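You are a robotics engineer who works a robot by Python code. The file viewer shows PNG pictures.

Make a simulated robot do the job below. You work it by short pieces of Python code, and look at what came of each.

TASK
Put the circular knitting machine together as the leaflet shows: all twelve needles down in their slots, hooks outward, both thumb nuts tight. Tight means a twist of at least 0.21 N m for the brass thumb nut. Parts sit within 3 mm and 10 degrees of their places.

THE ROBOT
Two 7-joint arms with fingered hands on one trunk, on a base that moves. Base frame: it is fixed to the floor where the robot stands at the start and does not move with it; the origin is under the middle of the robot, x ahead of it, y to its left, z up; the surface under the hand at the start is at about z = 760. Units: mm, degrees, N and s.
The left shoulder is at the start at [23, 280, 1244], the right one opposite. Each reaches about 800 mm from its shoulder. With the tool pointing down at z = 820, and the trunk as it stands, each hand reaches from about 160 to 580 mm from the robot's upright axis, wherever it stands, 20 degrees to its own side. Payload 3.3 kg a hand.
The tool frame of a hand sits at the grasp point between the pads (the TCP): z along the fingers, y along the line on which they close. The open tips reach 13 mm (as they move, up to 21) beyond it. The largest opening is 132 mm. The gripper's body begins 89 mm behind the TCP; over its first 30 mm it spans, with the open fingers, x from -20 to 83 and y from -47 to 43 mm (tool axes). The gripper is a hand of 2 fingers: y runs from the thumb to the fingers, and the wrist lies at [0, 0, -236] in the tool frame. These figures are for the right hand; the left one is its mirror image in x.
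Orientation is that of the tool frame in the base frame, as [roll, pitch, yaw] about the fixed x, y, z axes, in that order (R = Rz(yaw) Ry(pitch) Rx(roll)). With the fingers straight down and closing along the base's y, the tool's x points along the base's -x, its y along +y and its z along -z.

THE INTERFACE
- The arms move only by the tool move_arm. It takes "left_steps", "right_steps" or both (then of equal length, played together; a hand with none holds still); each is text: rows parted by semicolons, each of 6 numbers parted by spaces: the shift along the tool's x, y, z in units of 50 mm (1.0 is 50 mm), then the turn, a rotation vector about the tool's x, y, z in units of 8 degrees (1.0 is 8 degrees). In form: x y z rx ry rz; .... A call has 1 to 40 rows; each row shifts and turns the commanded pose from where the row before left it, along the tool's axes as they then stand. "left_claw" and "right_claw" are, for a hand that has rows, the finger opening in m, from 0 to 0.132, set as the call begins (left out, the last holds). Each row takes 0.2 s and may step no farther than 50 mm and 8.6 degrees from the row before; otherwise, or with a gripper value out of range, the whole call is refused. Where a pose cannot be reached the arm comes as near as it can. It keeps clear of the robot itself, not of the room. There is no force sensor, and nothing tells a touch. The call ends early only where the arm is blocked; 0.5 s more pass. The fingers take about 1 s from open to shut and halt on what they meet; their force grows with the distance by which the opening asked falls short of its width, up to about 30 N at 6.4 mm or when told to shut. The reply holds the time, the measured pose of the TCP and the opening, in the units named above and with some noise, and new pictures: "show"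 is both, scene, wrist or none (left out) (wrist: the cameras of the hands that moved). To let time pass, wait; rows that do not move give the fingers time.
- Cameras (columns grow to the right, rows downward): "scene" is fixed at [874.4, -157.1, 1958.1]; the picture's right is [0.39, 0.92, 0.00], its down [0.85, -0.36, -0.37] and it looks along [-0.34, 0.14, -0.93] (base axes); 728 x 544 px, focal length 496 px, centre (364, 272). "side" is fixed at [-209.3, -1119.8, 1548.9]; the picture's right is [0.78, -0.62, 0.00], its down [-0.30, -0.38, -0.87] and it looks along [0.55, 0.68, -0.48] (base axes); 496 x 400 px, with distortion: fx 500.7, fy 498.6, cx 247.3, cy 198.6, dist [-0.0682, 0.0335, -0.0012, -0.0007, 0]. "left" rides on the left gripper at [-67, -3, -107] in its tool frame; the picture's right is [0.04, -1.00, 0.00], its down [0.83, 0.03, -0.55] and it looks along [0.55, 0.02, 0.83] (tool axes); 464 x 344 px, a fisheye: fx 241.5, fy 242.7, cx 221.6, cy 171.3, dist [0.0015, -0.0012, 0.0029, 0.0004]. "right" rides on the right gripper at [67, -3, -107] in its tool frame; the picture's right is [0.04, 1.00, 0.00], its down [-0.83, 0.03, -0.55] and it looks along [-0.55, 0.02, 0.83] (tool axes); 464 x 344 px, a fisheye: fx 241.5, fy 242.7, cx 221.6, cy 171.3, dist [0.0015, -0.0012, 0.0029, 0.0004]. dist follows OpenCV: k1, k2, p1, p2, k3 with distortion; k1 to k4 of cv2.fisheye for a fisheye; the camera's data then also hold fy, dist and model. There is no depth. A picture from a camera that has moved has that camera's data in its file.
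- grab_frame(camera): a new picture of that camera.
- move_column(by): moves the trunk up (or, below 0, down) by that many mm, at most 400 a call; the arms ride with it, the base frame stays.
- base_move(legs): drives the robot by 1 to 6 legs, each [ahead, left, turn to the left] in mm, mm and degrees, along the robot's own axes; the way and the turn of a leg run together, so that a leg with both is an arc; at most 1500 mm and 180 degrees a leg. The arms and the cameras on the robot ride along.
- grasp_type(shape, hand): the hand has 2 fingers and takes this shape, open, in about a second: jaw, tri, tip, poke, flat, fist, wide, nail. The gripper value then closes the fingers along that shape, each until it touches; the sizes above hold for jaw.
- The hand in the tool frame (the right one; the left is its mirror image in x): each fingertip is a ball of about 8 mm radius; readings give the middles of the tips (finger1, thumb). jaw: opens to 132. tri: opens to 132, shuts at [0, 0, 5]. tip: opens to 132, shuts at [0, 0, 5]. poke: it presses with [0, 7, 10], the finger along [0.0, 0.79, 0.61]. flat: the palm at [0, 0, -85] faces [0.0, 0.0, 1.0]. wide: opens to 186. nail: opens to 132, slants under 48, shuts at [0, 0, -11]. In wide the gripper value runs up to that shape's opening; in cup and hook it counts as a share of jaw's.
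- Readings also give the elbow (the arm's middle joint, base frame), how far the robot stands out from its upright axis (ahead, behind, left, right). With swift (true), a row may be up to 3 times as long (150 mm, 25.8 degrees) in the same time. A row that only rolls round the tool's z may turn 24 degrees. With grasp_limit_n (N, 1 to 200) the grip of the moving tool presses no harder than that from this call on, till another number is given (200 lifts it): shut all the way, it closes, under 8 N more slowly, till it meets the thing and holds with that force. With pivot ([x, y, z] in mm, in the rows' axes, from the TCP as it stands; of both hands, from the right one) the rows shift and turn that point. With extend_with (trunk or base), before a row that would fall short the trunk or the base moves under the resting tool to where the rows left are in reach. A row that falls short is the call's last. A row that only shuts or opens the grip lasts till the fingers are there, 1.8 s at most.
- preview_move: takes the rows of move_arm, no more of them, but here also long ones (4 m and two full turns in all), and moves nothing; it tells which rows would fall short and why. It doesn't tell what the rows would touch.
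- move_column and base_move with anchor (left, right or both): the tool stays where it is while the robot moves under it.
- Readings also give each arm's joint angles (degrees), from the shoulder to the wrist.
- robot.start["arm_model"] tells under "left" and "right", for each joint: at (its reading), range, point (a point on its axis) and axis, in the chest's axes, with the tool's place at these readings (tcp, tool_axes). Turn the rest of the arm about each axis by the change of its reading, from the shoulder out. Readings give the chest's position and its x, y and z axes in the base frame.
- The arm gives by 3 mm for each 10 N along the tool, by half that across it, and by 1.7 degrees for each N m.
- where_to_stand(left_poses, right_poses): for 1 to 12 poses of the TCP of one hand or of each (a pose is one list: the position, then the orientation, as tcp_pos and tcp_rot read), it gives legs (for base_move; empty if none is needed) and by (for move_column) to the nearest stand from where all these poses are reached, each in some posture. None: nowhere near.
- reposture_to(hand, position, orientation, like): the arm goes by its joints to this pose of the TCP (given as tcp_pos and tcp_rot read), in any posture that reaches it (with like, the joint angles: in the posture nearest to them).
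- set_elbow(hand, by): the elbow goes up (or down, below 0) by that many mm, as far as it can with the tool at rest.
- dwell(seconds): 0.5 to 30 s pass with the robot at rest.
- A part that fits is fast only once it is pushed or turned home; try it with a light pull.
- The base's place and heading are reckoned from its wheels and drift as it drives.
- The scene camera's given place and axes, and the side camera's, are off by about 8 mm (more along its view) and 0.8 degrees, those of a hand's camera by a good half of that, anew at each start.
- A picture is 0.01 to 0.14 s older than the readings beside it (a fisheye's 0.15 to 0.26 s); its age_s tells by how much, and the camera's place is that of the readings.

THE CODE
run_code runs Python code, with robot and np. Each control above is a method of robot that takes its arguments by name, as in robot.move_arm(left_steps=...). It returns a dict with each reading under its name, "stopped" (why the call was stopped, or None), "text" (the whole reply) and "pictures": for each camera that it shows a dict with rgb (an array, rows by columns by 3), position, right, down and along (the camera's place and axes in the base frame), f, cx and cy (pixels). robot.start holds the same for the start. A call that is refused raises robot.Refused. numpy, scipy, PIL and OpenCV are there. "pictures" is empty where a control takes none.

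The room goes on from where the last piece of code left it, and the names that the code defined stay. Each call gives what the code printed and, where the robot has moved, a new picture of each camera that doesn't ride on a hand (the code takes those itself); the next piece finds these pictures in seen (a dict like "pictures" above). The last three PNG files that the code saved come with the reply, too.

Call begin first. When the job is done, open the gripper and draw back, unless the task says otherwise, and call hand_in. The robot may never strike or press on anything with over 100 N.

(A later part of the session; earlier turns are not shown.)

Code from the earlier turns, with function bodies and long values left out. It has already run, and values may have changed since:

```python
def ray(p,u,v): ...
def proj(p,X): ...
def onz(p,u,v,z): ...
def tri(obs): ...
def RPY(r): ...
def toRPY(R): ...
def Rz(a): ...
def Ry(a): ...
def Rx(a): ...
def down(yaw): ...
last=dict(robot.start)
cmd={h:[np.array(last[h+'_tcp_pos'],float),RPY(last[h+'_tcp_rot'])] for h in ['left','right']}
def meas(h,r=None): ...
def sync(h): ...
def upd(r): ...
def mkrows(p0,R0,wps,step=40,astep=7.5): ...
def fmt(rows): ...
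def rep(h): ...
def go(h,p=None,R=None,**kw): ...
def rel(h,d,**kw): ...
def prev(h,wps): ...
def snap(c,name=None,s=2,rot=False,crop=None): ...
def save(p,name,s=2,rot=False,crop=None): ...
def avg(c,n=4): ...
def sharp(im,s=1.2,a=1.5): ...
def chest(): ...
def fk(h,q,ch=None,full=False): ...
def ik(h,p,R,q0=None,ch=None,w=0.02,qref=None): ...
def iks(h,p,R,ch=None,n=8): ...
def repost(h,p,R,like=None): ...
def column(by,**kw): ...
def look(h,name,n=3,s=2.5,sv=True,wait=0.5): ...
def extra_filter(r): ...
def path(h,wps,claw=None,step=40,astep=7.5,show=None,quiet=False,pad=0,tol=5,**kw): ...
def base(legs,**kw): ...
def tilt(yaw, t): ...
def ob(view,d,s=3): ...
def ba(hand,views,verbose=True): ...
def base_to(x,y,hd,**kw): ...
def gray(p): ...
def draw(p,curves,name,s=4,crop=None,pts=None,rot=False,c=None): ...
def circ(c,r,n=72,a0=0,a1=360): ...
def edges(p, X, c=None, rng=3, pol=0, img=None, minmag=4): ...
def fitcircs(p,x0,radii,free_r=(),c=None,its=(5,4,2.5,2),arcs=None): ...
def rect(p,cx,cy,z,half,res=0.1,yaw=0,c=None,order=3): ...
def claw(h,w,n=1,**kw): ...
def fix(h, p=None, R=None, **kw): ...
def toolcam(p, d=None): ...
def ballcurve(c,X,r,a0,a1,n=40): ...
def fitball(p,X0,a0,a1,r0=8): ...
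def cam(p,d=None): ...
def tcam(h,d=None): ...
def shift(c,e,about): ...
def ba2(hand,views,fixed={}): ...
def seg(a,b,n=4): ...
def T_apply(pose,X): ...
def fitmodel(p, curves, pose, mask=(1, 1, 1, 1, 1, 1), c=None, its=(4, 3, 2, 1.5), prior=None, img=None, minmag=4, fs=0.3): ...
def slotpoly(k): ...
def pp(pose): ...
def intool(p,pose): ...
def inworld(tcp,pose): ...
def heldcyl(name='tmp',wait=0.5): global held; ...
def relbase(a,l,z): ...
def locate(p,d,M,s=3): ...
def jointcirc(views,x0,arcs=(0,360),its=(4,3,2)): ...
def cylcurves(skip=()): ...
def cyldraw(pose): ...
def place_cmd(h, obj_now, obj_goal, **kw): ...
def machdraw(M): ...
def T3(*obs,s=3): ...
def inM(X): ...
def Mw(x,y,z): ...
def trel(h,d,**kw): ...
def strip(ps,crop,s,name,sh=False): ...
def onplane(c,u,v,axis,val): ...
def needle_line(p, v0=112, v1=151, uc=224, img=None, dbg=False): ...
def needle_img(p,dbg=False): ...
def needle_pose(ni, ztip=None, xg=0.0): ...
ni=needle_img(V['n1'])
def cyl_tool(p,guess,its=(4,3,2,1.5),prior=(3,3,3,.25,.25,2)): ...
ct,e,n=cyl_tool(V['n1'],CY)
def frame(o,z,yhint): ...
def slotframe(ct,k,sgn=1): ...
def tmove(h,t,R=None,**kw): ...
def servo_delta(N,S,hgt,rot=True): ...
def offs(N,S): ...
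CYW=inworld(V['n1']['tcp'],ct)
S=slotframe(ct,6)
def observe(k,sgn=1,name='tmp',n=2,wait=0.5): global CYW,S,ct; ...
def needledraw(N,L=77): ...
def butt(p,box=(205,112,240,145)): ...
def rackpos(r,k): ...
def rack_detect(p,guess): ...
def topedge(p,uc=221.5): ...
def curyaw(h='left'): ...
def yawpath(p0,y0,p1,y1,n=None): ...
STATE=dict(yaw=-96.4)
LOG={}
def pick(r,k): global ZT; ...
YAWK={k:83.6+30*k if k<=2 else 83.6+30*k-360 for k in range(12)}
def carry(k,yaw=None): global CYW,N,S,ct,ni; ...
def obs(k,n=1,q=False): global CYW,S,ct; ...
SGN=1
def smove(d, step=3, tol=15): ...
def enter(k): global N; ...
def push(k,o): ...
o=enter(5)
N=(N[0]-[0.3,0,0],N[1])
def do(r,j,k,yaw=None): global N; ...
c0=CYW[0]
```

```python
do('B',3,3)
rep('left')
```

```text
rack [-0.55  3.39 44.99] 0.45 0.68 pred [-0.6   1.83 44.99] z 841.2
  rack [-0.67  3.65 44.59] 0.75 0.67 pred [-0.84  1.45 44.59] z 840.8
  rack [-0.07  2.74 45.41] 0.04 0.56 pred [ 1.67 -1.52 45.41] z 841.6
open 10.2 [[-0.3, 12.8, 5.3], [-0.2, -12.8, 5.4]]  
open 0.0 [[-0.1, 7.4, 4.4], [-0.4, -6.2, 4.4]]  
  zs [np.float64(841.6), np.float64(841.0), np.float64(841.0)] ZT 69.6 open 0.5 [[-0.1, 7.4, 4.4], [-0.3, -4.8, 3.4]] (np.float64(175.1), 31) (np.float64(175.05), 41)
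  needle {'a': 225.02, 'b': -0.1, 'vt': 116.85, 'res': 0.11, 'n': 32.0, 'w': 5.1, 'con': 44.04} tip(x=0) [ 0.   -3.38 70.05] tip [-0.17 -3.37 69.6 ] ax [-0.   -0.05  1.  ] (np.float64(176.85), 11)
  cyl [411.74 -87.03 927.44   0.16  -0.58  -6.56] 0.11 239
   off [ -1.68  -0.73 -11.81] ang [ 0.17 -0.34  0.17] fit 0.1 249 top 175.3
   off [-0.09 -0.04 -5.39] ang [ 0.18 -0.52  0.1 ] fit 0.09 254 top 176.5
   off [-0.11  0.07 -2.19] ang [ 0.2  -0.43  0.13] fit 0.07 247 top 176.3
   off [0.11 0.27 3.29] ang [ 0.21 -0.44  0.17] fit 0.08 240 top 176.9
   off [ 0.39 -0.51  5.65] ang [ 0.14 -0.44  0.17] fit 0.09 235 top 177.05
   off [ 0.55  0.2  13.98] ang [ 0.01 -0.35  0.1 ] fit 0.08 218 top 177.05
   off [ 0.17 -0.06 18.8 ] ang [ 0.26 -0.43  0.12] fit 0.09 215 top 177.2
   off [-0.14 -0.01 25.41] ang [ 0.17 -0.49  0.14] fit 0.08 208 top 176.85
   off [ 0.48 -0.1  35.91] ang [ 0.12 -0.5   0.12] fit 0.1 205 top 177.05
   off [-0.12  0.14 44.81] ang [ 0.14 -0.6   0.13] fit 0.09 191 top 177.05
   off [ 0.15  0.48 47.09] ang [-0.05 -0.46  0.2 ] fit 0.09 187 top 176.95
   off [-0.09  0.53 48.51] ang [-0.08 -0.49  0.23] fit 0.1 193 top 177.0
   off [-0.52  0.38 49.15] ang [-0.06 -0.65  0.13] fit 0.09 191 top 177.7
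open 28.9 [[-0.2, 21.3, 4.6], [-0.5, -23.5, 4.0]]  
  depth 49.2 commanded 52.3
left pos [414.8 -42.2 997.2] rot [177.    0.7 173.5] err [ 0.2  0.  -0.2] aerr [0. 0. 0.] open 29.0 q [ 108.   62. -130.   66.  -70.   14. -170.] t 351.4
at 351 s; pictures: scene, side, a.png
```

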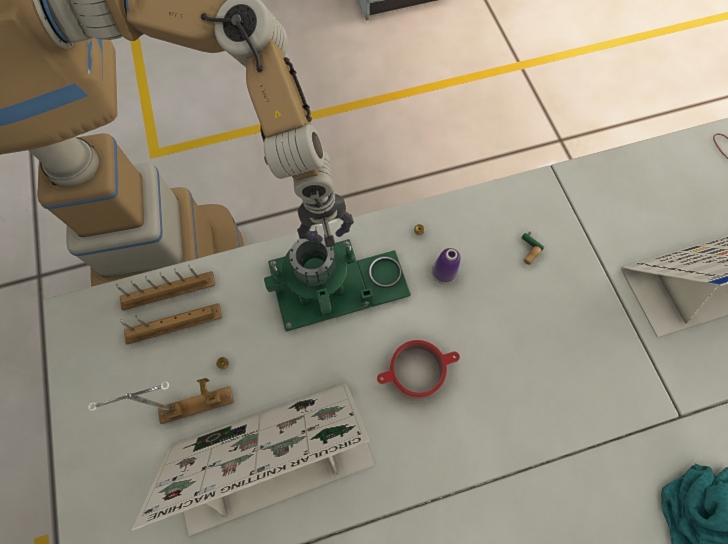

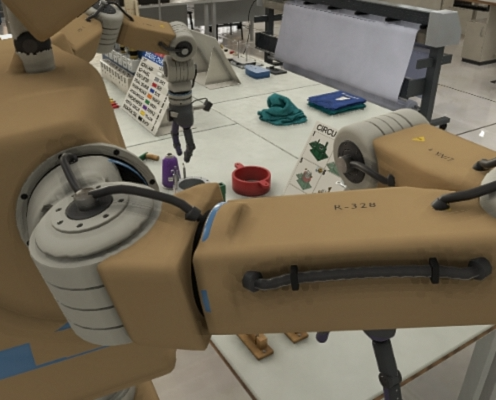

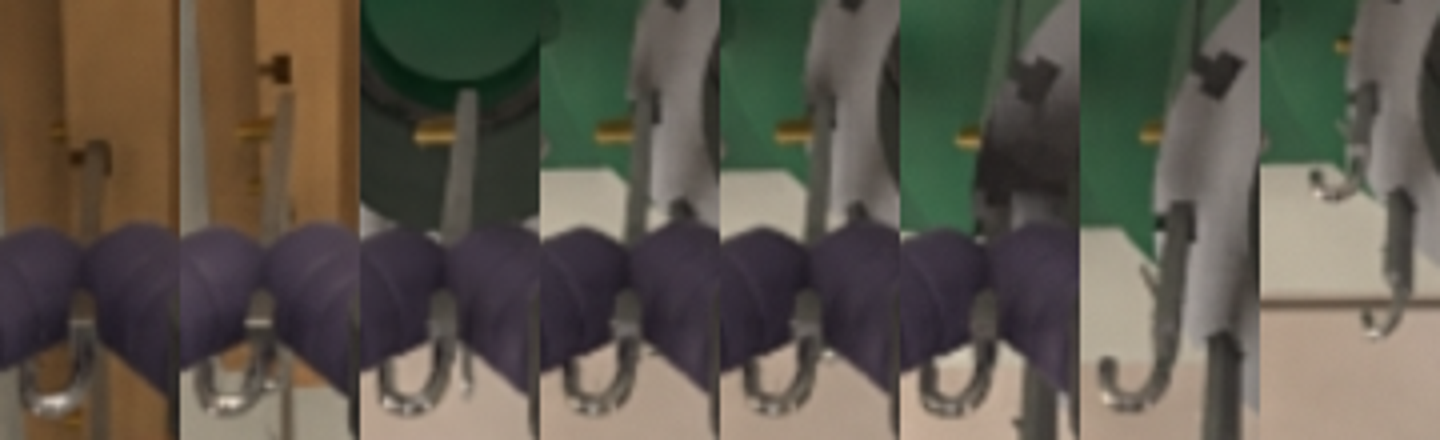

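```python
def obs(k,n=1,q=False):
    global CYW,ct,S
    p=look('left','tmp',sv=False,n=n)
    ct,e,nn=cyl_tool(p,CYW,its=(3,2,1.5));CYW=inworld(p['tcp'],ct);S=slotframe(ct,k,SGN)
    o,a=offs(N,S)
    if not q: print('[%.1f %.1f %.1f]'%tuple(o),end=' ')
    if e>0.25: raise RuntimeError('cyl fit')
    return p,o,a
def buttv(p):
    u=int(round(ni['a']-6.5)); return butt(p,(u-4,121,u+3,137))[1]
def enter(k):
    global N
    t,R=servo_delta(N,S,12);tmove('left',t,R,step=12,quiet=True)
    p,o,a=obs(k)
    if np.abs(a).max()>0.5:
        t,R=servo_delta(N,S,5);tmove('left',t,R,step=5,quiet=True)
    else: smove([-o[0],-o[1],-5-o[2]],5)
    p,o,a=obs(k);g=0.7
    LOG['ins']=[]
    for attempt in range(4):
        for it in range(10):
            smove([-o[0]*g,-o[1]*g,(-1.5-o[2])*0.9]);p,o,a=obs(k);g=0.45
            if abs(o[0])<0.3 and abs(o[1])<0.25 and -2.6<o[2]<-0.3: break
        else: raise RuntimeError('no convergence')
        LOG['ins'].append(p);z0=o[2];b0=buttv(p)
        smove([0,0,5],5);p,o,a=obs(k);LOG['ins'].append(p);print('butt %.1f'%(buttv(p)-b0),end=' ')
        if o[2]-z0>3.7 and abs(buttv(p)-b0)<1.6:
            smove([-o[0]*.3,-o[1]*.3,3],3);p,o,a=obs(k);LOG['ins'].append(p);print('butt %.1f'%(buttv(p)-b0))
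            if o[2]-z0>6.3 and abs(buttv(p)-b0)<2: return o
            smove([0,0,-3])
        print('  blocked at',o)
        smove([0,0,-6]);p,o,a=obs(k);LOG['ins'].append(p)
        strip(LOG['ins'],(205,100,245,200),6,'b')
        raise RuntimeError('blocked')
do('B',4,2); os=__import__('os'); os.replace('a.png','c.png')
do('B',5,1)
rep('left')
```

```text
rack [-1.05  3.49 43.6 ] 0.83 0.67 pred [-1.05  0.86 43.6 ] z 839.8
  rack [-1.56  2.18 44.1 ] -0.65 0.58 pred [ 0.77  0.97 44.1 ] z 840.3
  rack [ 0.14  2.33 45.31] -0.58 0.55 pred [ 1.23 -0.39 45.31] z 841.5
open 11.3 [[-0.1, 8.6, 3.8], [0.2, -11.8, 4.3]]  
open 0.6 [[-0.2, 6.0, 3.6], [0.8, -8.4, 4.3]]  
  zs [np.float64(841.5), np.float64(841.4), np.float64(841.5)] ZT 69.93 open 1.1 [[-0.2, 6.0, 3.6], [-0.1, -6.7, 2.2]] (np.float64(175.15), 27) (np.float64(175.15), 47)
  needle {'a': 227.55, 'b': -0.1, 'vt': 117.18, 'res': 0.1, 'n': 34.0, 'w': 5.2, 'con': 42.63} tip(x=0) [ 0.   -5.25 69.17] tip [ 0.29 -5.26 69.93] ax [ 0.   -0.06  1.  ] (np.float64(178.35), 47)
  cyl [411.48 -87.88 927.48  -0.01  -0.63  -6.49] 0.09 231
[0.6 -0.5 -12.8] [-0.2 -0.0 -4.7] [-0.1 0.4 -2.5] [-0.2 -0.3 -0.9] [0.6 0.3 -2.1] [0.3 -0.1 -0.9] [-0.1 -0.3 -2.0] [-0.1 0.3 -1.1] [-0.5 0.1 -2.2] [0.2 -0.5 -1.1] [0.2 -0.5 -1.1] [-0.2 0.1 -2.1] [-0.4 -0.0 2.8] butt 0.0 [-0.0 0.3 5.7] butt 0.1
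[0.1 0.4 12.9] [0.5 0.0 19.3] [-0.5 0.1 24.9] [0.5 -0.2 36.7] [0.1 0.7 44.4] [-0.1 0.2 47.7] [-0.7 0.1 48.2] [-0.8 0.3 48.7] open 27.4 [[-0.6, 21.2, 5.5], [-0.3, -23.5, 5.4]]  
  depth 48.7 commanded 51.9
  rack [-3.21  3.88 44.38] 0.75 0.72 pred [-2.    1.39 44.38] z 840.6
  rack [-0.77  2.54 44.51] -0.41 0.42 pred [ 1.25 -0.09 44.51] z 840.7
open 9.4 [[0.8, 5.3, 2.0], [-0.6, -9.9, 2.8]]  
open 6.6 [[-0.2, 5.5, 1.5], [0.3, -8.2, 1.8]]  
  zs [np.float64(840.7), np.float64(840.7), np.float64(840.3)] ZT 68.95 open 6.1 [[-0.2, 5.5, 1.5], [0.3, -8.2, 1.8]] (np.float64(182.95), 76) (np.float64(182.95), 83)
  needle {'a': 224.63, 'b': 0.02, 'vt': 115.71, 'res': 0.08, 'n': 33.0, 'w': 4.2, 'con': 34.49} tip(x=0) [ 0.   -1.42 72.73] tip [-1.42 -1.44 68.95] ax [-0.02 -0.    1.  ] (np.float64(182.95), 107)
  cyl [410.91 -88.64 926.61  -0.18  -0.35  -6.51] 0.09 221
[-0.2 -0.2 -11.6] [-0.3 -0.4 -5.8] [-0.2 -0.1 -2.4] [0.0 -0.2 2.9] butt 0.2 [0.3 -0.6 5.2] butt 0.1
[-0.5 -0.2 13.3] [-0.3 0.2 19.2] [-0.3 -0.0 25.4] [-0.0 -0.3 36.0] [0.4 0.2 45.0] [0.4 -0.1 46.9] [0.1 -0.3 47.5] open 28.1 [[0.2, 21.7, 5.2], [0.4, -22.4, 4.7]]  
  depth 47.5 commanded 50.0
left pos [451.3 -67.6 998.1] rot [179.8  -0.4 113.5] err [-2.   0.1  0.5] aerr [ 0.04 -0.09 -0.  ] open 27.9 q [ 100.   50. -125.   47.  -74.   22.  123.] t 451.0
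at 451 s; pictures: scene, side, c.png, a.png
```

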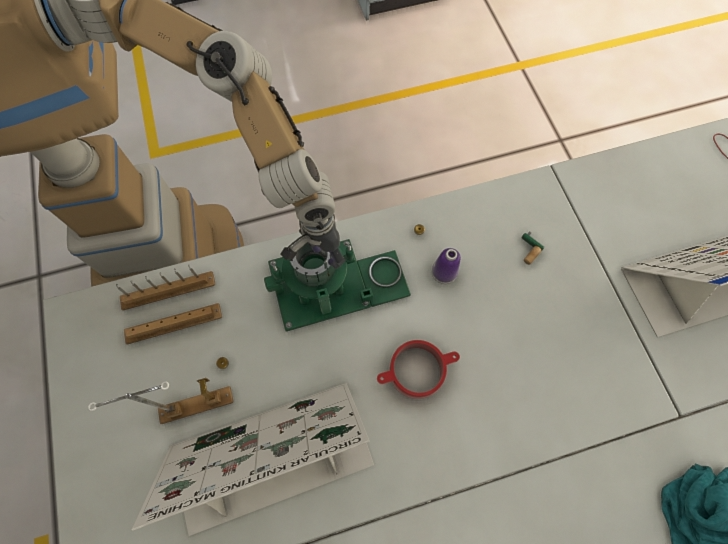

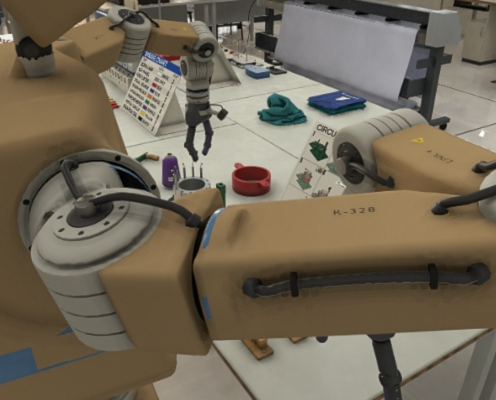

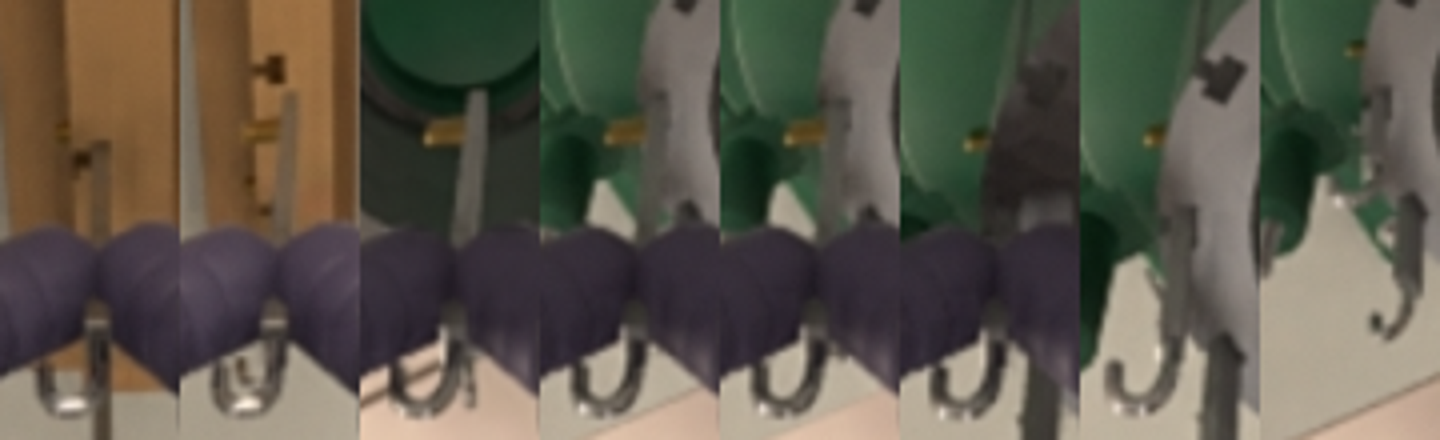

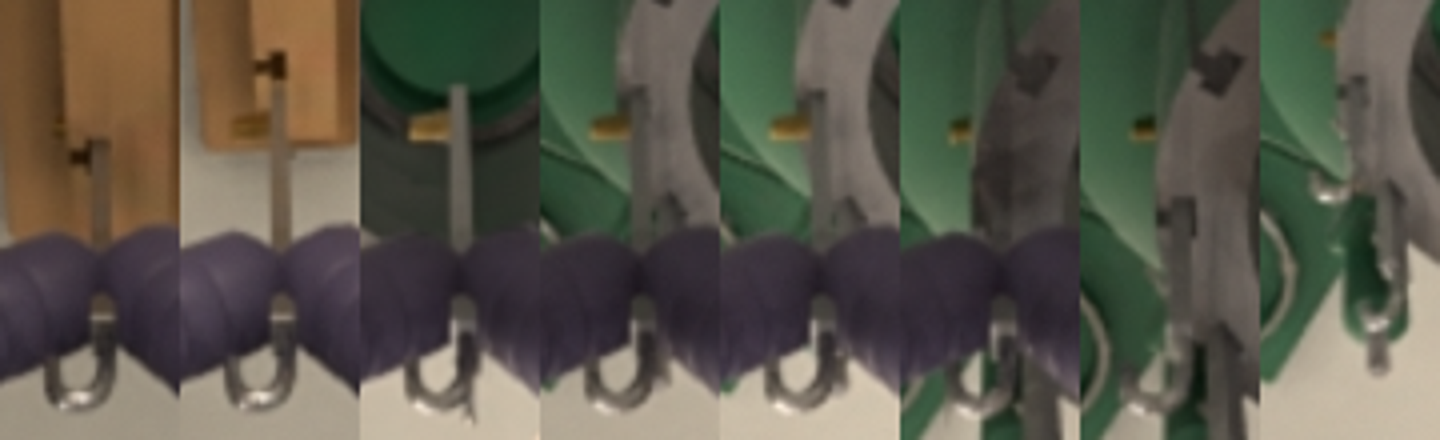

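```python
do('A',0,0); os.replace('a.png','c.png')
do('A',1,11)
rep('left')
```

```text
rack [-2.08  3.93 45.1 ] 1.03 0.73 pred [-0.51 -0.33 45.1 ] z 841.3
  rack [ 0.31  3.29 46.7 ] 0.46 0.47 pred [ 1.01 -1.12 46.7 ] z 842.9
  rack [-1.07  2.09 43.69] -0.66 0.55 pred [-0.55 -2.55 43.69] z 839.9
  rack [-1.08  2.1  43.69] -0.65 0.56 pred [-0.54 -2.46 43.69] z 839.9
open 10.3 [[0.8, 11.0, 3.7], [-0.2, -12.3, 4.6]]  
open 0.8 [[0.4, 8.4, 4.3], [0.0, -6.0, 4.4]]  
  zs [np.float64(839.9), np.float64(841.1), np.float64(841.2)] ZT 69.3 open 1.2 [[-0.1, 7.3, 4.4], [-0.1, -5.0, 2.6]] (np.float64(175.0), 37) (np.float64(175.0), 31)
  needle {'a': 224.86, 'b': -0.1, 'vt': 117.02, 'res': 0.13, 'n': 32.0, 'w': 5.2, 'con': 30.65} tip(x=0) [ 0.   -3.32 69.67] tip [-0.14 -3.32 69.3 ] ax [-0.   -0.06  1.  ] (np.float64(173.85), 4)
  cyl [409.29 -87.19 927.95  -0.48  -0.11  -6.49] 0.08 226
[-0.3 -0.5 -12.3] [0.1 -1.0 -4.8] [0.3 -0.6 -2.3] [-0.1 -0.5 -1.2] [-0.2 0.3 -1.4] [-0.1 0.2 -1.4] [-0.5 0.9 2.3] butt 0.9 [-0.4 0.8 3.5] butt 1.3
  blocked at [-0.38  0.78  3.45]
[0.2 0.8 -1.7] Traceback (most recent call last):
  File "code80", line 2, in <module>
    do('A',0,0); os.replace('a.png','c.png')
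    ~~^^^^^^^^^
  File "code76", line 9, in do
    o=enter(k); push(k,o)
  File "code79", line 35, in enter
    raise RuntimeError('blocked')
RuntimeError: blocked
at 488 s; pictures: scene, side, b.png
```

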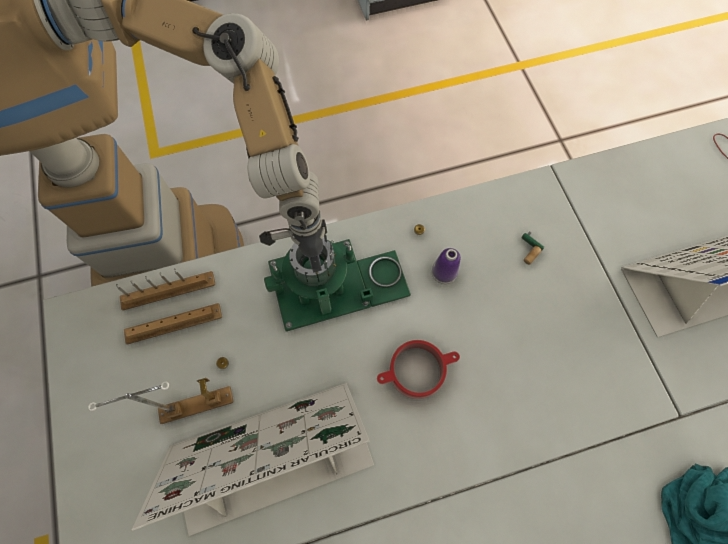

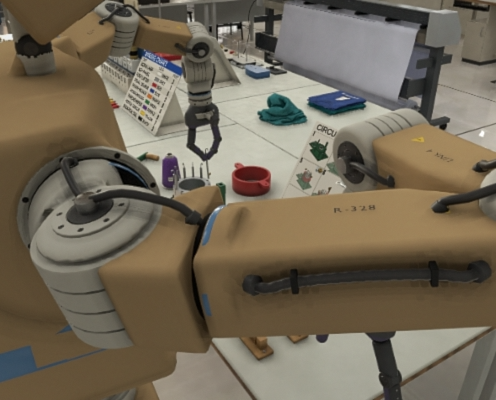

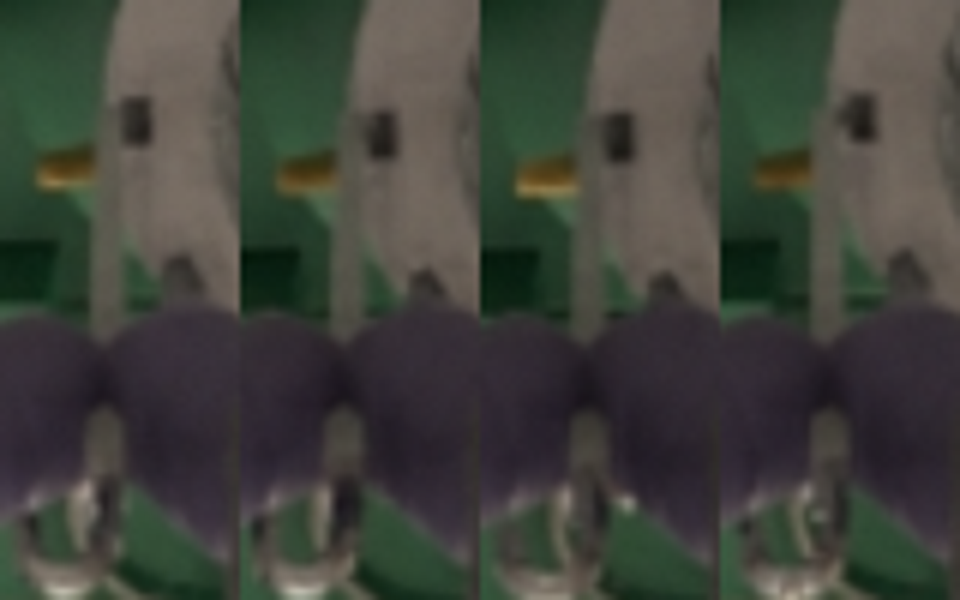

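```python
def buttpos(p):
    im=p['rgb'][118:140,205:232].astype(float)
    y=(im[:,:,0]-im[:,:,2])/(im.sum(2)/3+25); 
    w=(y>0.55*y.max())*np.clip(y-0.55*y.max(),0,0.2*y.max())
    vv,uu=np.mgrid[118:140,205:232]
    return np.array([(w*uu).sum()/w.sum(),(w*vv).sum()/w.sum()])
print([buttpos(q) for q in [LOG['nd']]+LOG['ins']])
def remeasure(k,dz=0.):
    global N,ni,CYW,ct,S,ZT
    pc=cmd['left'][0];c0=CYW[0];ZT+=dz
    ov=np.array([c0[0],c0[1],1020.])-cmd['left'][1][:,0]*[12,12,0]
    path('left',[([pc[0],pc[1],1020],None),(ov,None)],step=12,quiet=True)
    p=look('left','nd',sv=False,n=3); ni=needle_img(p)
    t0,ax0,G0=needle_pose(ni); tip,ax,G=needle_pose(ni,ztip=ZT)
    print('  needle',{a:round(float(b),2) for a,b in ni.items()},'tip(x=0)',t0,'tip',tip,'ax',ax,buttpos(p))
    LOG['nd']=p
    if ni['res']>0.3 or ni['con']<12 or abs(tip[0])>5: raise RuntimeError('needle fit')
    N=frame(tip-[0.3,0,0],ax,np.array([0,1.,0]))
    ct,e,n=cyl_tool(p,CYW,its=(6,4,3,2,1.5));CYW=inworld(p['tcp'],ct);S=slotframe(ct,k)
old=LOG['nd']
remeasure(0)
strip([old,LOG['nd']],(195,100,255,205),8,'a');print(last['left_opening'],last['left_fingertips'])
```

```text
[array([218.41, 127.54]), array([215.6 , 127.65]), array([215.7 , 128.69]), array([215.71, 129.01]), array([215.44, 128.32])]
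  needle {'a': 222.11, 'b': 0.01, 'vt': 117.38, 'res': 0.05, 'n': 34.0, 'w': 4.65, 'con': 27.49} tip(x=0) [ 0.    0.32 69.27] tip [ 0.01  0.32 69.3 ] ax [0. 0. 1.] [215.15 128.15]
1.4 [[0.0, 6.3, 3.3], [-0.1, -5.6, 3.9]]
at 490 s; pictures: scene, side, a.png
```

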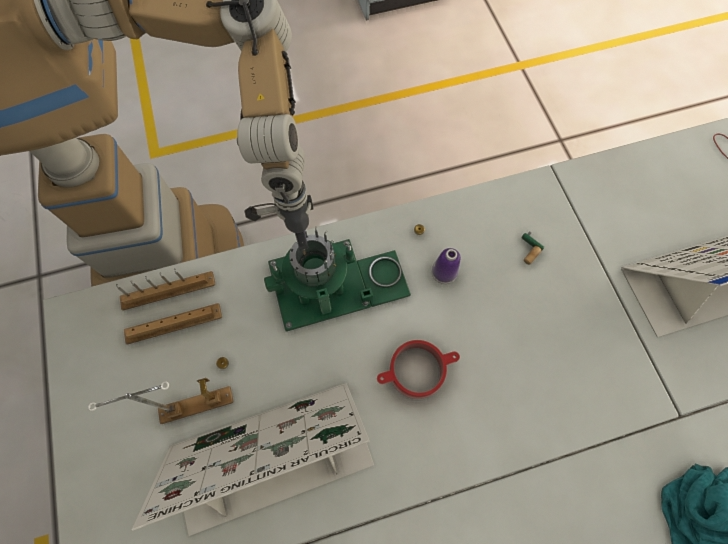

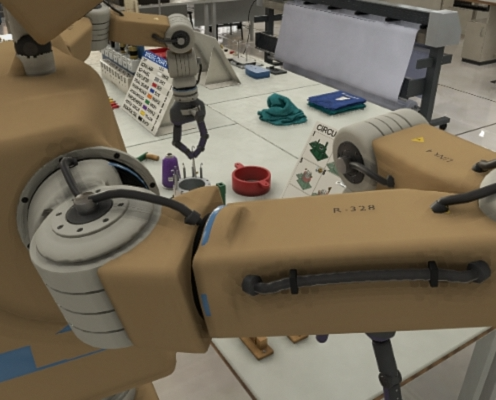

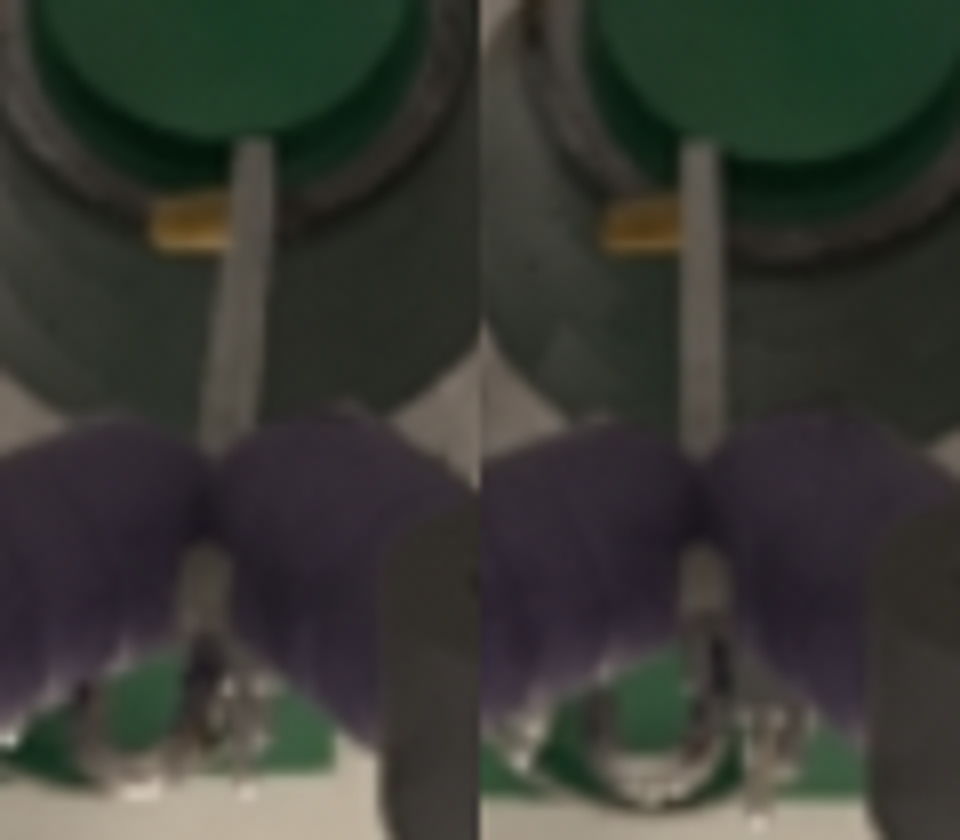

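```python
def enter(k):
    global N
    LOG['ins']=[]
    for attempt in range(4):
        bp=buttpos(LOG['nd'])
        t,R=servo_delta(N,S,12);tmove('left',t,R,step=12,quiet=True)
        p,o,a=obs(k)
        if np.abs(a).max()>0.5:
            t,R=servo_delta(N,S,5);tmove('left',t,R,step=5,quiet=True)
        else: smove([-o[0],-o[1],-5-o[2]],5)
        p,o,a=obs(k);g=0.7;moved=False
        for it in range(12):
            smove([-o[0]*g,-o[1]*g,(-1.5-o[2])*0.9]);p,o,a=obs(k);g=0.45
            db=buttpos(p)-bp
            if abs(db[0])>0.8 or abs(db[1])>1.0: moved=True;break
            if abs(o[0])<0.3 and abs(o[1])<0.25 and -2.6<o[2]<-0.3: break
        else: raise RuntimeError('no convergence')
        LOG['ins'].append(p);print('db',db)
        if moved: remeasure(k);continue
        z0=o[2];b0=buttpos(p)[1]
        smove([0,0,5],5);p,o,a=obs(k);LOG['ins'].append(p);print('butt %.1f'%(buttpos(p)[1]-b0),end=' ')
        if o[2]-z0>3.7:
            smove([-o[0]*.3,-o[1]*.3,3],3);p,o,a=obs(k);LOG['ins'].append(p);print('butt %.1f'%(buttpos(p)[1]-b0))
            if o[2]-z0>6.3 and abs(buttpos(p)[1]-b0)<2: return o
            smove([0,0,-3])
        print('  blocked at',o)
        smove([0,0,-6]);p,o,a=obs(k);LOG['ins'].append(p)
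        strip(LOG['ins'],(205,100,245,200),6,'b')
        raise RuntimeError('blocked')
    raise RuntimeError('keeps moving')
ZT=68.8;tip,ax,G=needle_pose(ni,ztip=ZT);N=frame(tip-[0.3,0,0],ax,np.array([0,1.,0]))
o=enter(0);push(0,o)
strip(LOG['ins'][-3:]+LOG['push'][-3:],(200,95,245,205),4,'c')
do('A',1,11)
```

```text
[0.5 -1.7 -12.1] [-0.3 1.1 -5.1] [-0.3 0.1 -2.0] [-0.4 0.1 -2.1] [0.5 -0.2 -0.9] [0.2 0.3 -1.0] [0.3 0.3 -1.1] [0.2 -0.1 -2.0] db [ 0.22 -0.02]
[0.1 -0.7 3.0] butt 0.0 [-0.3 -1.2 4.9] butt 0.3
[0.2 -0.3 13.9] [0.2 0.0 18.2] [0.3 0.2 26.9] [-0.5 0.4 35.3] [-0.3 0.0 44.4] [-0.4 -0.5 47.6] [-0.4 -0.1 48.8] [-0.5 0.1 49.0] open 28.1 [[0.6, 21.9, 4.9], [-0.6, -22.0, 4.4]]  
  depth 49.0 commanded 51.9
  rack [ 0.7   3.55 45.7 ] 0.87 0.66 pred [ 0.41 -0.48 45.7 ] z 841.9
  rack [-0.73  2.44 43.89] -0.34 0.61 pred [ 0.04 -2.84 43.89] z 840.1
open 9.0 [[0.3, 14.3, 6.2], [-0.1, -13.9, 5.1]]  
open 0.3 [[0.6, 6.7, 4.8], [0.6, -5.4, 4.1]]  
  zs [np.float64(840.1), np.float64(840.1), np.float64(840.1)] ZT 68.55 open 0.3 [[0.6, 6.7, 4.8], [0.2, -5.3, 2.7]] (np.float64(176.15), 31) (np.float64(176.1), 21)
  needle {'a': 226.72, 'b': -0.15, 'vt': 117.49, 'res': 0.14, 'n': 34.0, 'w': 5.3, 'con': 33.47} tip(x=0) [ 0.   -5.34 68.5 ] tip [ 0.02 -5.34 68.55] ax [ 0.   -0.08  1.  ] (np.float64(178.45), 23)
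  cyl [408.45 -88.48 926.77  -0.4   -0.06  -6.63] 0.1 220
[-0.4 -0.9 -11.1] [-0.0 0.6 -5.5] [0.8 -0.0 -2.2] [0.4 0.3 -1.3] [-0.2 -0.4 -1.5] [-0.2 -0.4 -1.4] [-0.7 -0.1 -2.6] [0.1 0.1 -1.2] db [-0.29  0.17]
[0.0 0.1 3.9] butt 0.0 [-0.0 -0.4 7.0] butt 0.5
[0.0 -0.1 13.0] [-0.7 0.4 18.8] [0.6 0.1 25.8] [-0.0 0.2 36.2] [-0.2 -0.4 43.9] [-0.3 -0.0 46.6] [0.1 0.1 48.6] [0.3 0.5 49.3] [-0.0 0.7 49.6] open 29.0 [[-0.3, 22.0, 4.8], [0.2, -23.0, 4.2]]  
  depth 49.6 commanded 53.9
at 566 s; pictures: scene, side, c.png, a.png
```

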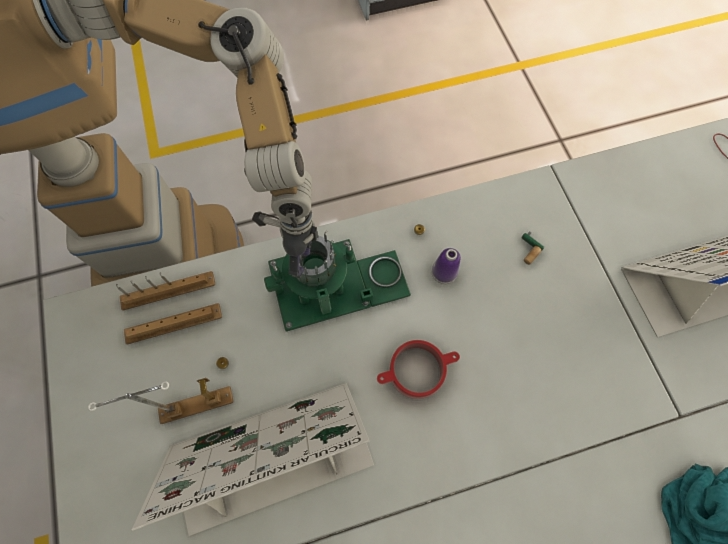

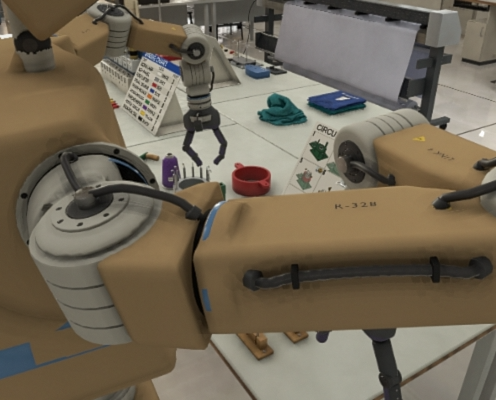

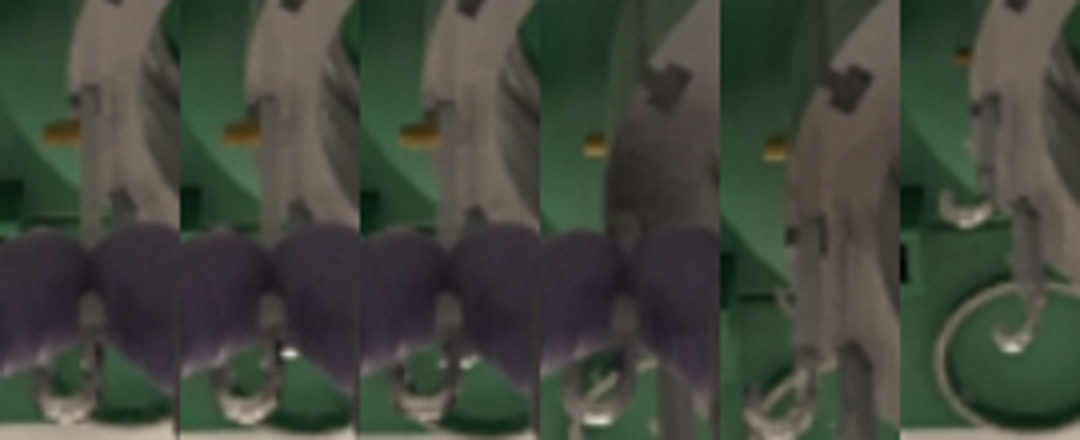

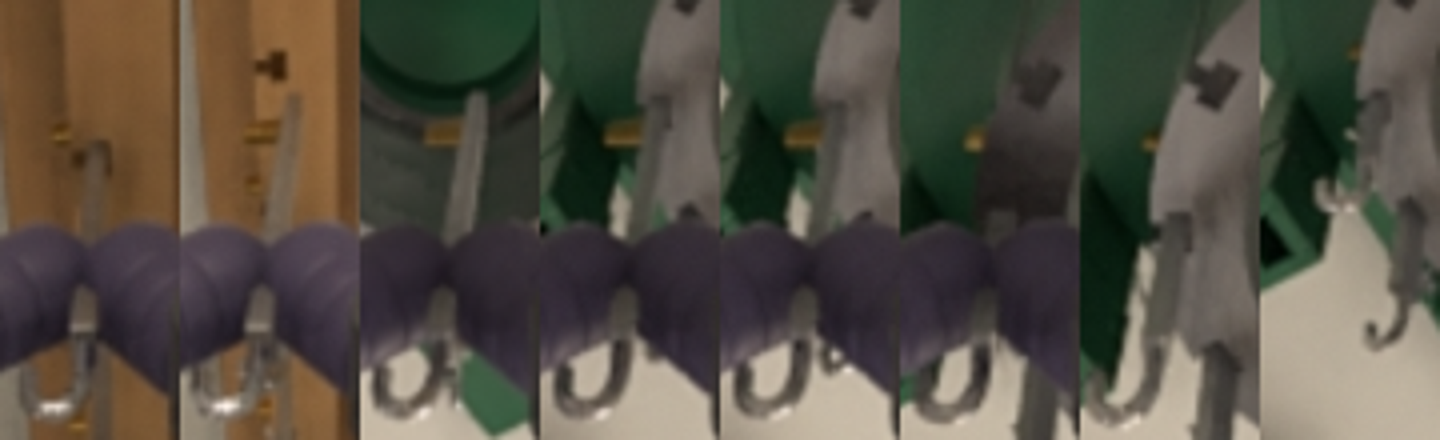

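```python
do('A',2,10); os.replace('a.png','c.png')
do('A',3,9)
```

```text
rack [-0.75  3.52 44.  ] 0.74 0.61 pred [ 0.82  1.24 44.  ] z 840.2
  rack [-0.33  2.78 45.29] 0.07 0.55 pred [ 1.11 -1.71 45.29] z 841.5
open 10.8 [[0.0, 10.7, 5.2], [0.1, -12.6, 4.1]]  
open 0.8 [[-0.1, 6.2, 3.9], [0.0, -6.2, 3.1]]  
  zs [np.float64(841.5), np.float64(841.5), np.float64(841.4)] ZT 69.9 open 0.7 [[-0.1, 6.2, 3.9], [0.0, -6.2, 3.1]] (np.float64(174.0), 48) (np.float64(173.95), 56)
  needle {'a': 226.85, 'b': -0.12, 'vt': 117.08, 'res': 0.18, 'n': 32.0, 'w': 5.35, 'con': 35.15} tip(x=0) [ 0.  -5.  69.4] tip [ 0.19 -5.01 69.9 ] ax [ 0.   -0.07  1.  ] (np.float64(176.95), 37)
  cyl [408.82 -87.05 927.08   0.02  -0.02  -6.47] 0.11 209
[0.0 -0.4 -12.2] [0.0 -0.4 -4.7] [-0.3 0.1 -2.1] [-0.3 0.0 -2.1] [0.1 -0.1 -1.2] db [0.14 0.31]
[-0.2 0.5 3.5] butt -0.2 [-0.2 -0.7 7.1] butt 0.6
[0.3 0.0 12.5] [0.1 0.3 18.1] [0.2 0.3 26.0] [-0.2 0.2 36.0] [-0.0 -0.4 45.2] [-0.3 0.1 48.2] [-0.1 -0.4 48.9] [0.1 0.6 49.3] open 26.8 [[0.3, 21.9, 5.2], [-0.2, -21.7, 5.8]]  
  depth 49.3 commanded 52.7
  rack [-0.02  3.4  44.5 ] 0.65 0.7 pred [ 0.61 -0.3  44.5 ] z 840.7
  rack [-0.06  3.57 44.5 ] 0.86 0.7 pred [ 0.61 -0.3  44.5 ] z 840.7
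  rack [-1.51  2.37 44.6 ] -0.45 0.6 pred [-0.53 -0.58 44.6 ] z 840.8
  rack [-0.03  2.27 45.2 ] -0.61 0.72 pred [ 0.26 -1.77 45.2 ] z 841.4
open 9.3 [[0.1, 13.1, 6.3], [-0.5, -14.1, 5.4]]  
open 0.2 [[0.2, 7.2, 5.4], [-0.6, -7.1, 4.1]]  
  zs [np.float64(841.4), np.float64(841.4), np.float64(841.5)] ZT 69.9 open 0.2 [[0.4, 6.2, 3.9], [-0.3, -6.4, 3.9]] (np.float64(175.1), 54) (np.float64(175.05), 57)
PROBLEM None []
left pos [ 394.9  -83.2 1018.7] rot [-179.8    0.1   -6.4] err [-1.63  1.99 -4.3 ] aerr [ 0.21  0.08 -0.  ] open 0.2 q [ 111.   65. -126.   78.  -75.   12.   17.] t 631.1
Traceback (most recent call last):
  File "code83", line 3, in <module>
    do('A',3,9)
    ~~^^^^^^^^^
  File "code76", line 8, in do
    carry(k,yaw); N=(N[0]-[0.3,0,0],N[1])
    ~~~~~^^^^^^^
  File "code72", line 45, in carry
    path('left',[(p0,None,20)]+yawpath(p0,STATE['yaw'],MID,ym)+yawpath(MID,ym,ov,yaw)+[(ov-[0,0,22],None,12)],step=30,quiet=True);STATE['yaw']=yaw
    ~~~~^^^^^^^^^^^^^^^^^^^^^^^^^^^^^^^^^^^^^^^^^^^^^^^^^^^^^^^^^^^^^^^^^^^^^^^^^^^^^^^^^^^^^^^^^^^^^^^^^^^^^^^^^^^^^^^^^^^^^^^^^
  File "code15", line 27, in path
    print('PROBLEM',r['stopped'],extra); rep(h); sync(h); raise RuntimeError('move fell short')
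                                                          ^^^^^^^^^^^^^^^^^^^^^^^^^^^^^^^^^^^^^
RuntimeError: move fell short
at 631 s; pictures: scene, side, c.png
```

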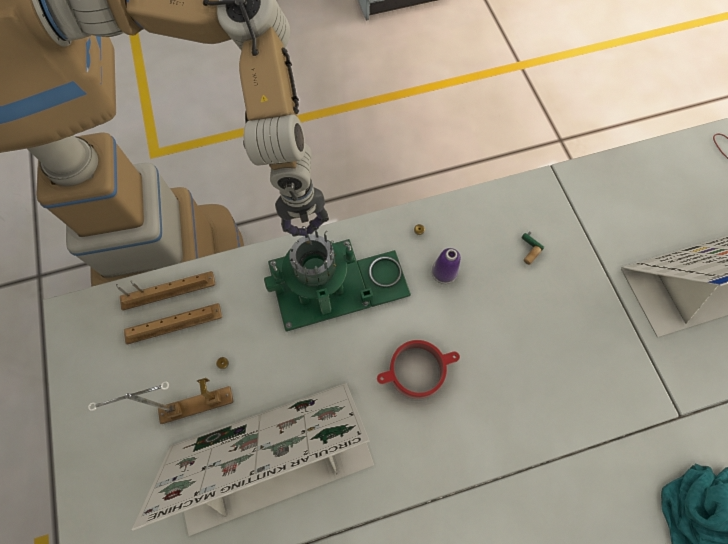

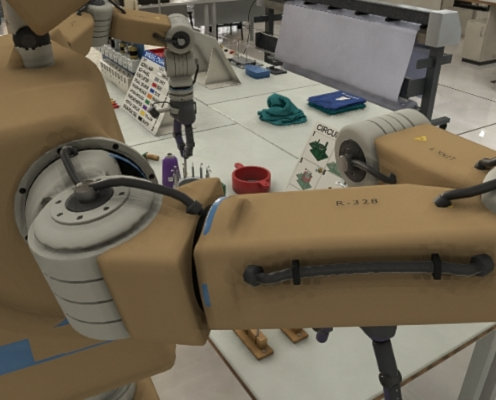

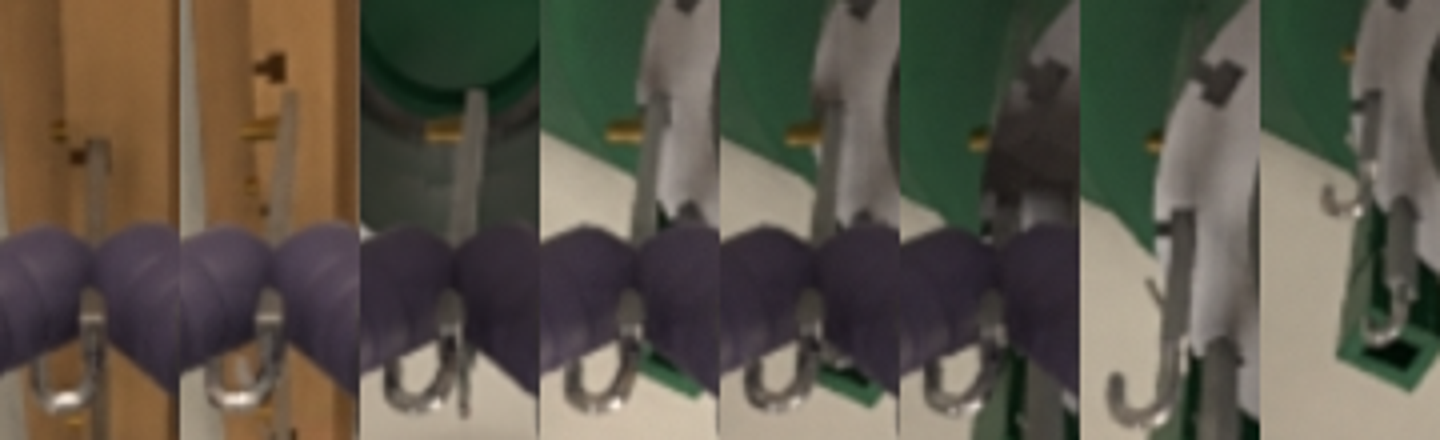

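```python
path.__defaults__=(None,40,7.5,None,False,0,8)
STATE['yaw']=YAWK[9]+360 if YAWK[9]<-190 else YAWK[9]
print(STATE,YAWK)
remeasure(9)
o=enter(9);push(9,o)
strip([LOG['nd']]+LOG['ins'][-3:]+LOG['push'][-3:],(200,95,245,205),4,'c')
do('A',4,8)
```

```text
{'yaw': -6.399999999999977} {0: 83.6, 1: 113.6, 2: 143.6, 3: -186.4, 4: -156.4, 5: -126.4, 6: -96.39999999999998, 7: -66.39999999999998, 8: -36.39999999999998, 9: -6.399999999999977, 10: 23.600000000000023, 11: 53.60000000000002}
  needle {'a': 225.24, 'b': -0.08, 'vt': 117.6, 'res': 0.11, 'n': 34.0, 'w': 5.1, 'con': 24.3} tip(x=0) [ 0.   -3.18 68.47] tip [ 0.55 -3.19 69.9 ] ax [ 0.01 -0.04  1.  ] [218.68 128.  ]
[-0.0 0.5 -12.3] [0.1 -0.2 -5.5] [0.5 0.2 -2.4] [0.6 -0.1 -1.4] [0.6 -0.1 -1.4] [-0.3 0.2 -1.8] [-0.4 0.2 -1.8] [0.1 -0.3 -0.9] [0.1 -0.3 -1.0] [0.0 0.2 -2.0] db [ 0.12 -0.05]
[0.3 -0.1 2.9] butt -0.0 [0.3 0.3 6.2] butt 0.4
[0.1 -0.5 12.8] [0.1 0.4 18.7] [-0.1 -0.7 26.3] [0.1 0.4 35.4] [-0.2 -0.4 45.2] [-0.1 0.2 47.7] [0.1 0.2 49.0] [0.0 0.1 50.0] open 30.1 [[0.3, 21.3, 5.9], [0.3, -23.5, 4.1]]  
  depth 50.0 commanded 52.7
  rack [-1.53  3.78 43.7 ] 0.88 0.82 pred [-0.32  0.64 43.7 ] z 839.9
Traceback (most recent call last):
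  File "code84", line 8, in <module>
    do('A',4,8)
    ~~^^^^^^^^^
  File "code76", line 5, in do
    try: pick(r,j)
         ~~~~^^^^^
  File "code72", line 25, in pick
    if d['dark']>0.8 or abs(ex)>5 or abs(ey)>5: strip([p],(190,80,260,210),7,'a'); raise RuntimeError('rack detect')
                                                                                   ^^^^^^^^^^^^^^^^^^^^^^^^^^^^^^^^^
RuntimeError: rack detect
at 667 s; pictures: scene, side, c.png, a.png
```

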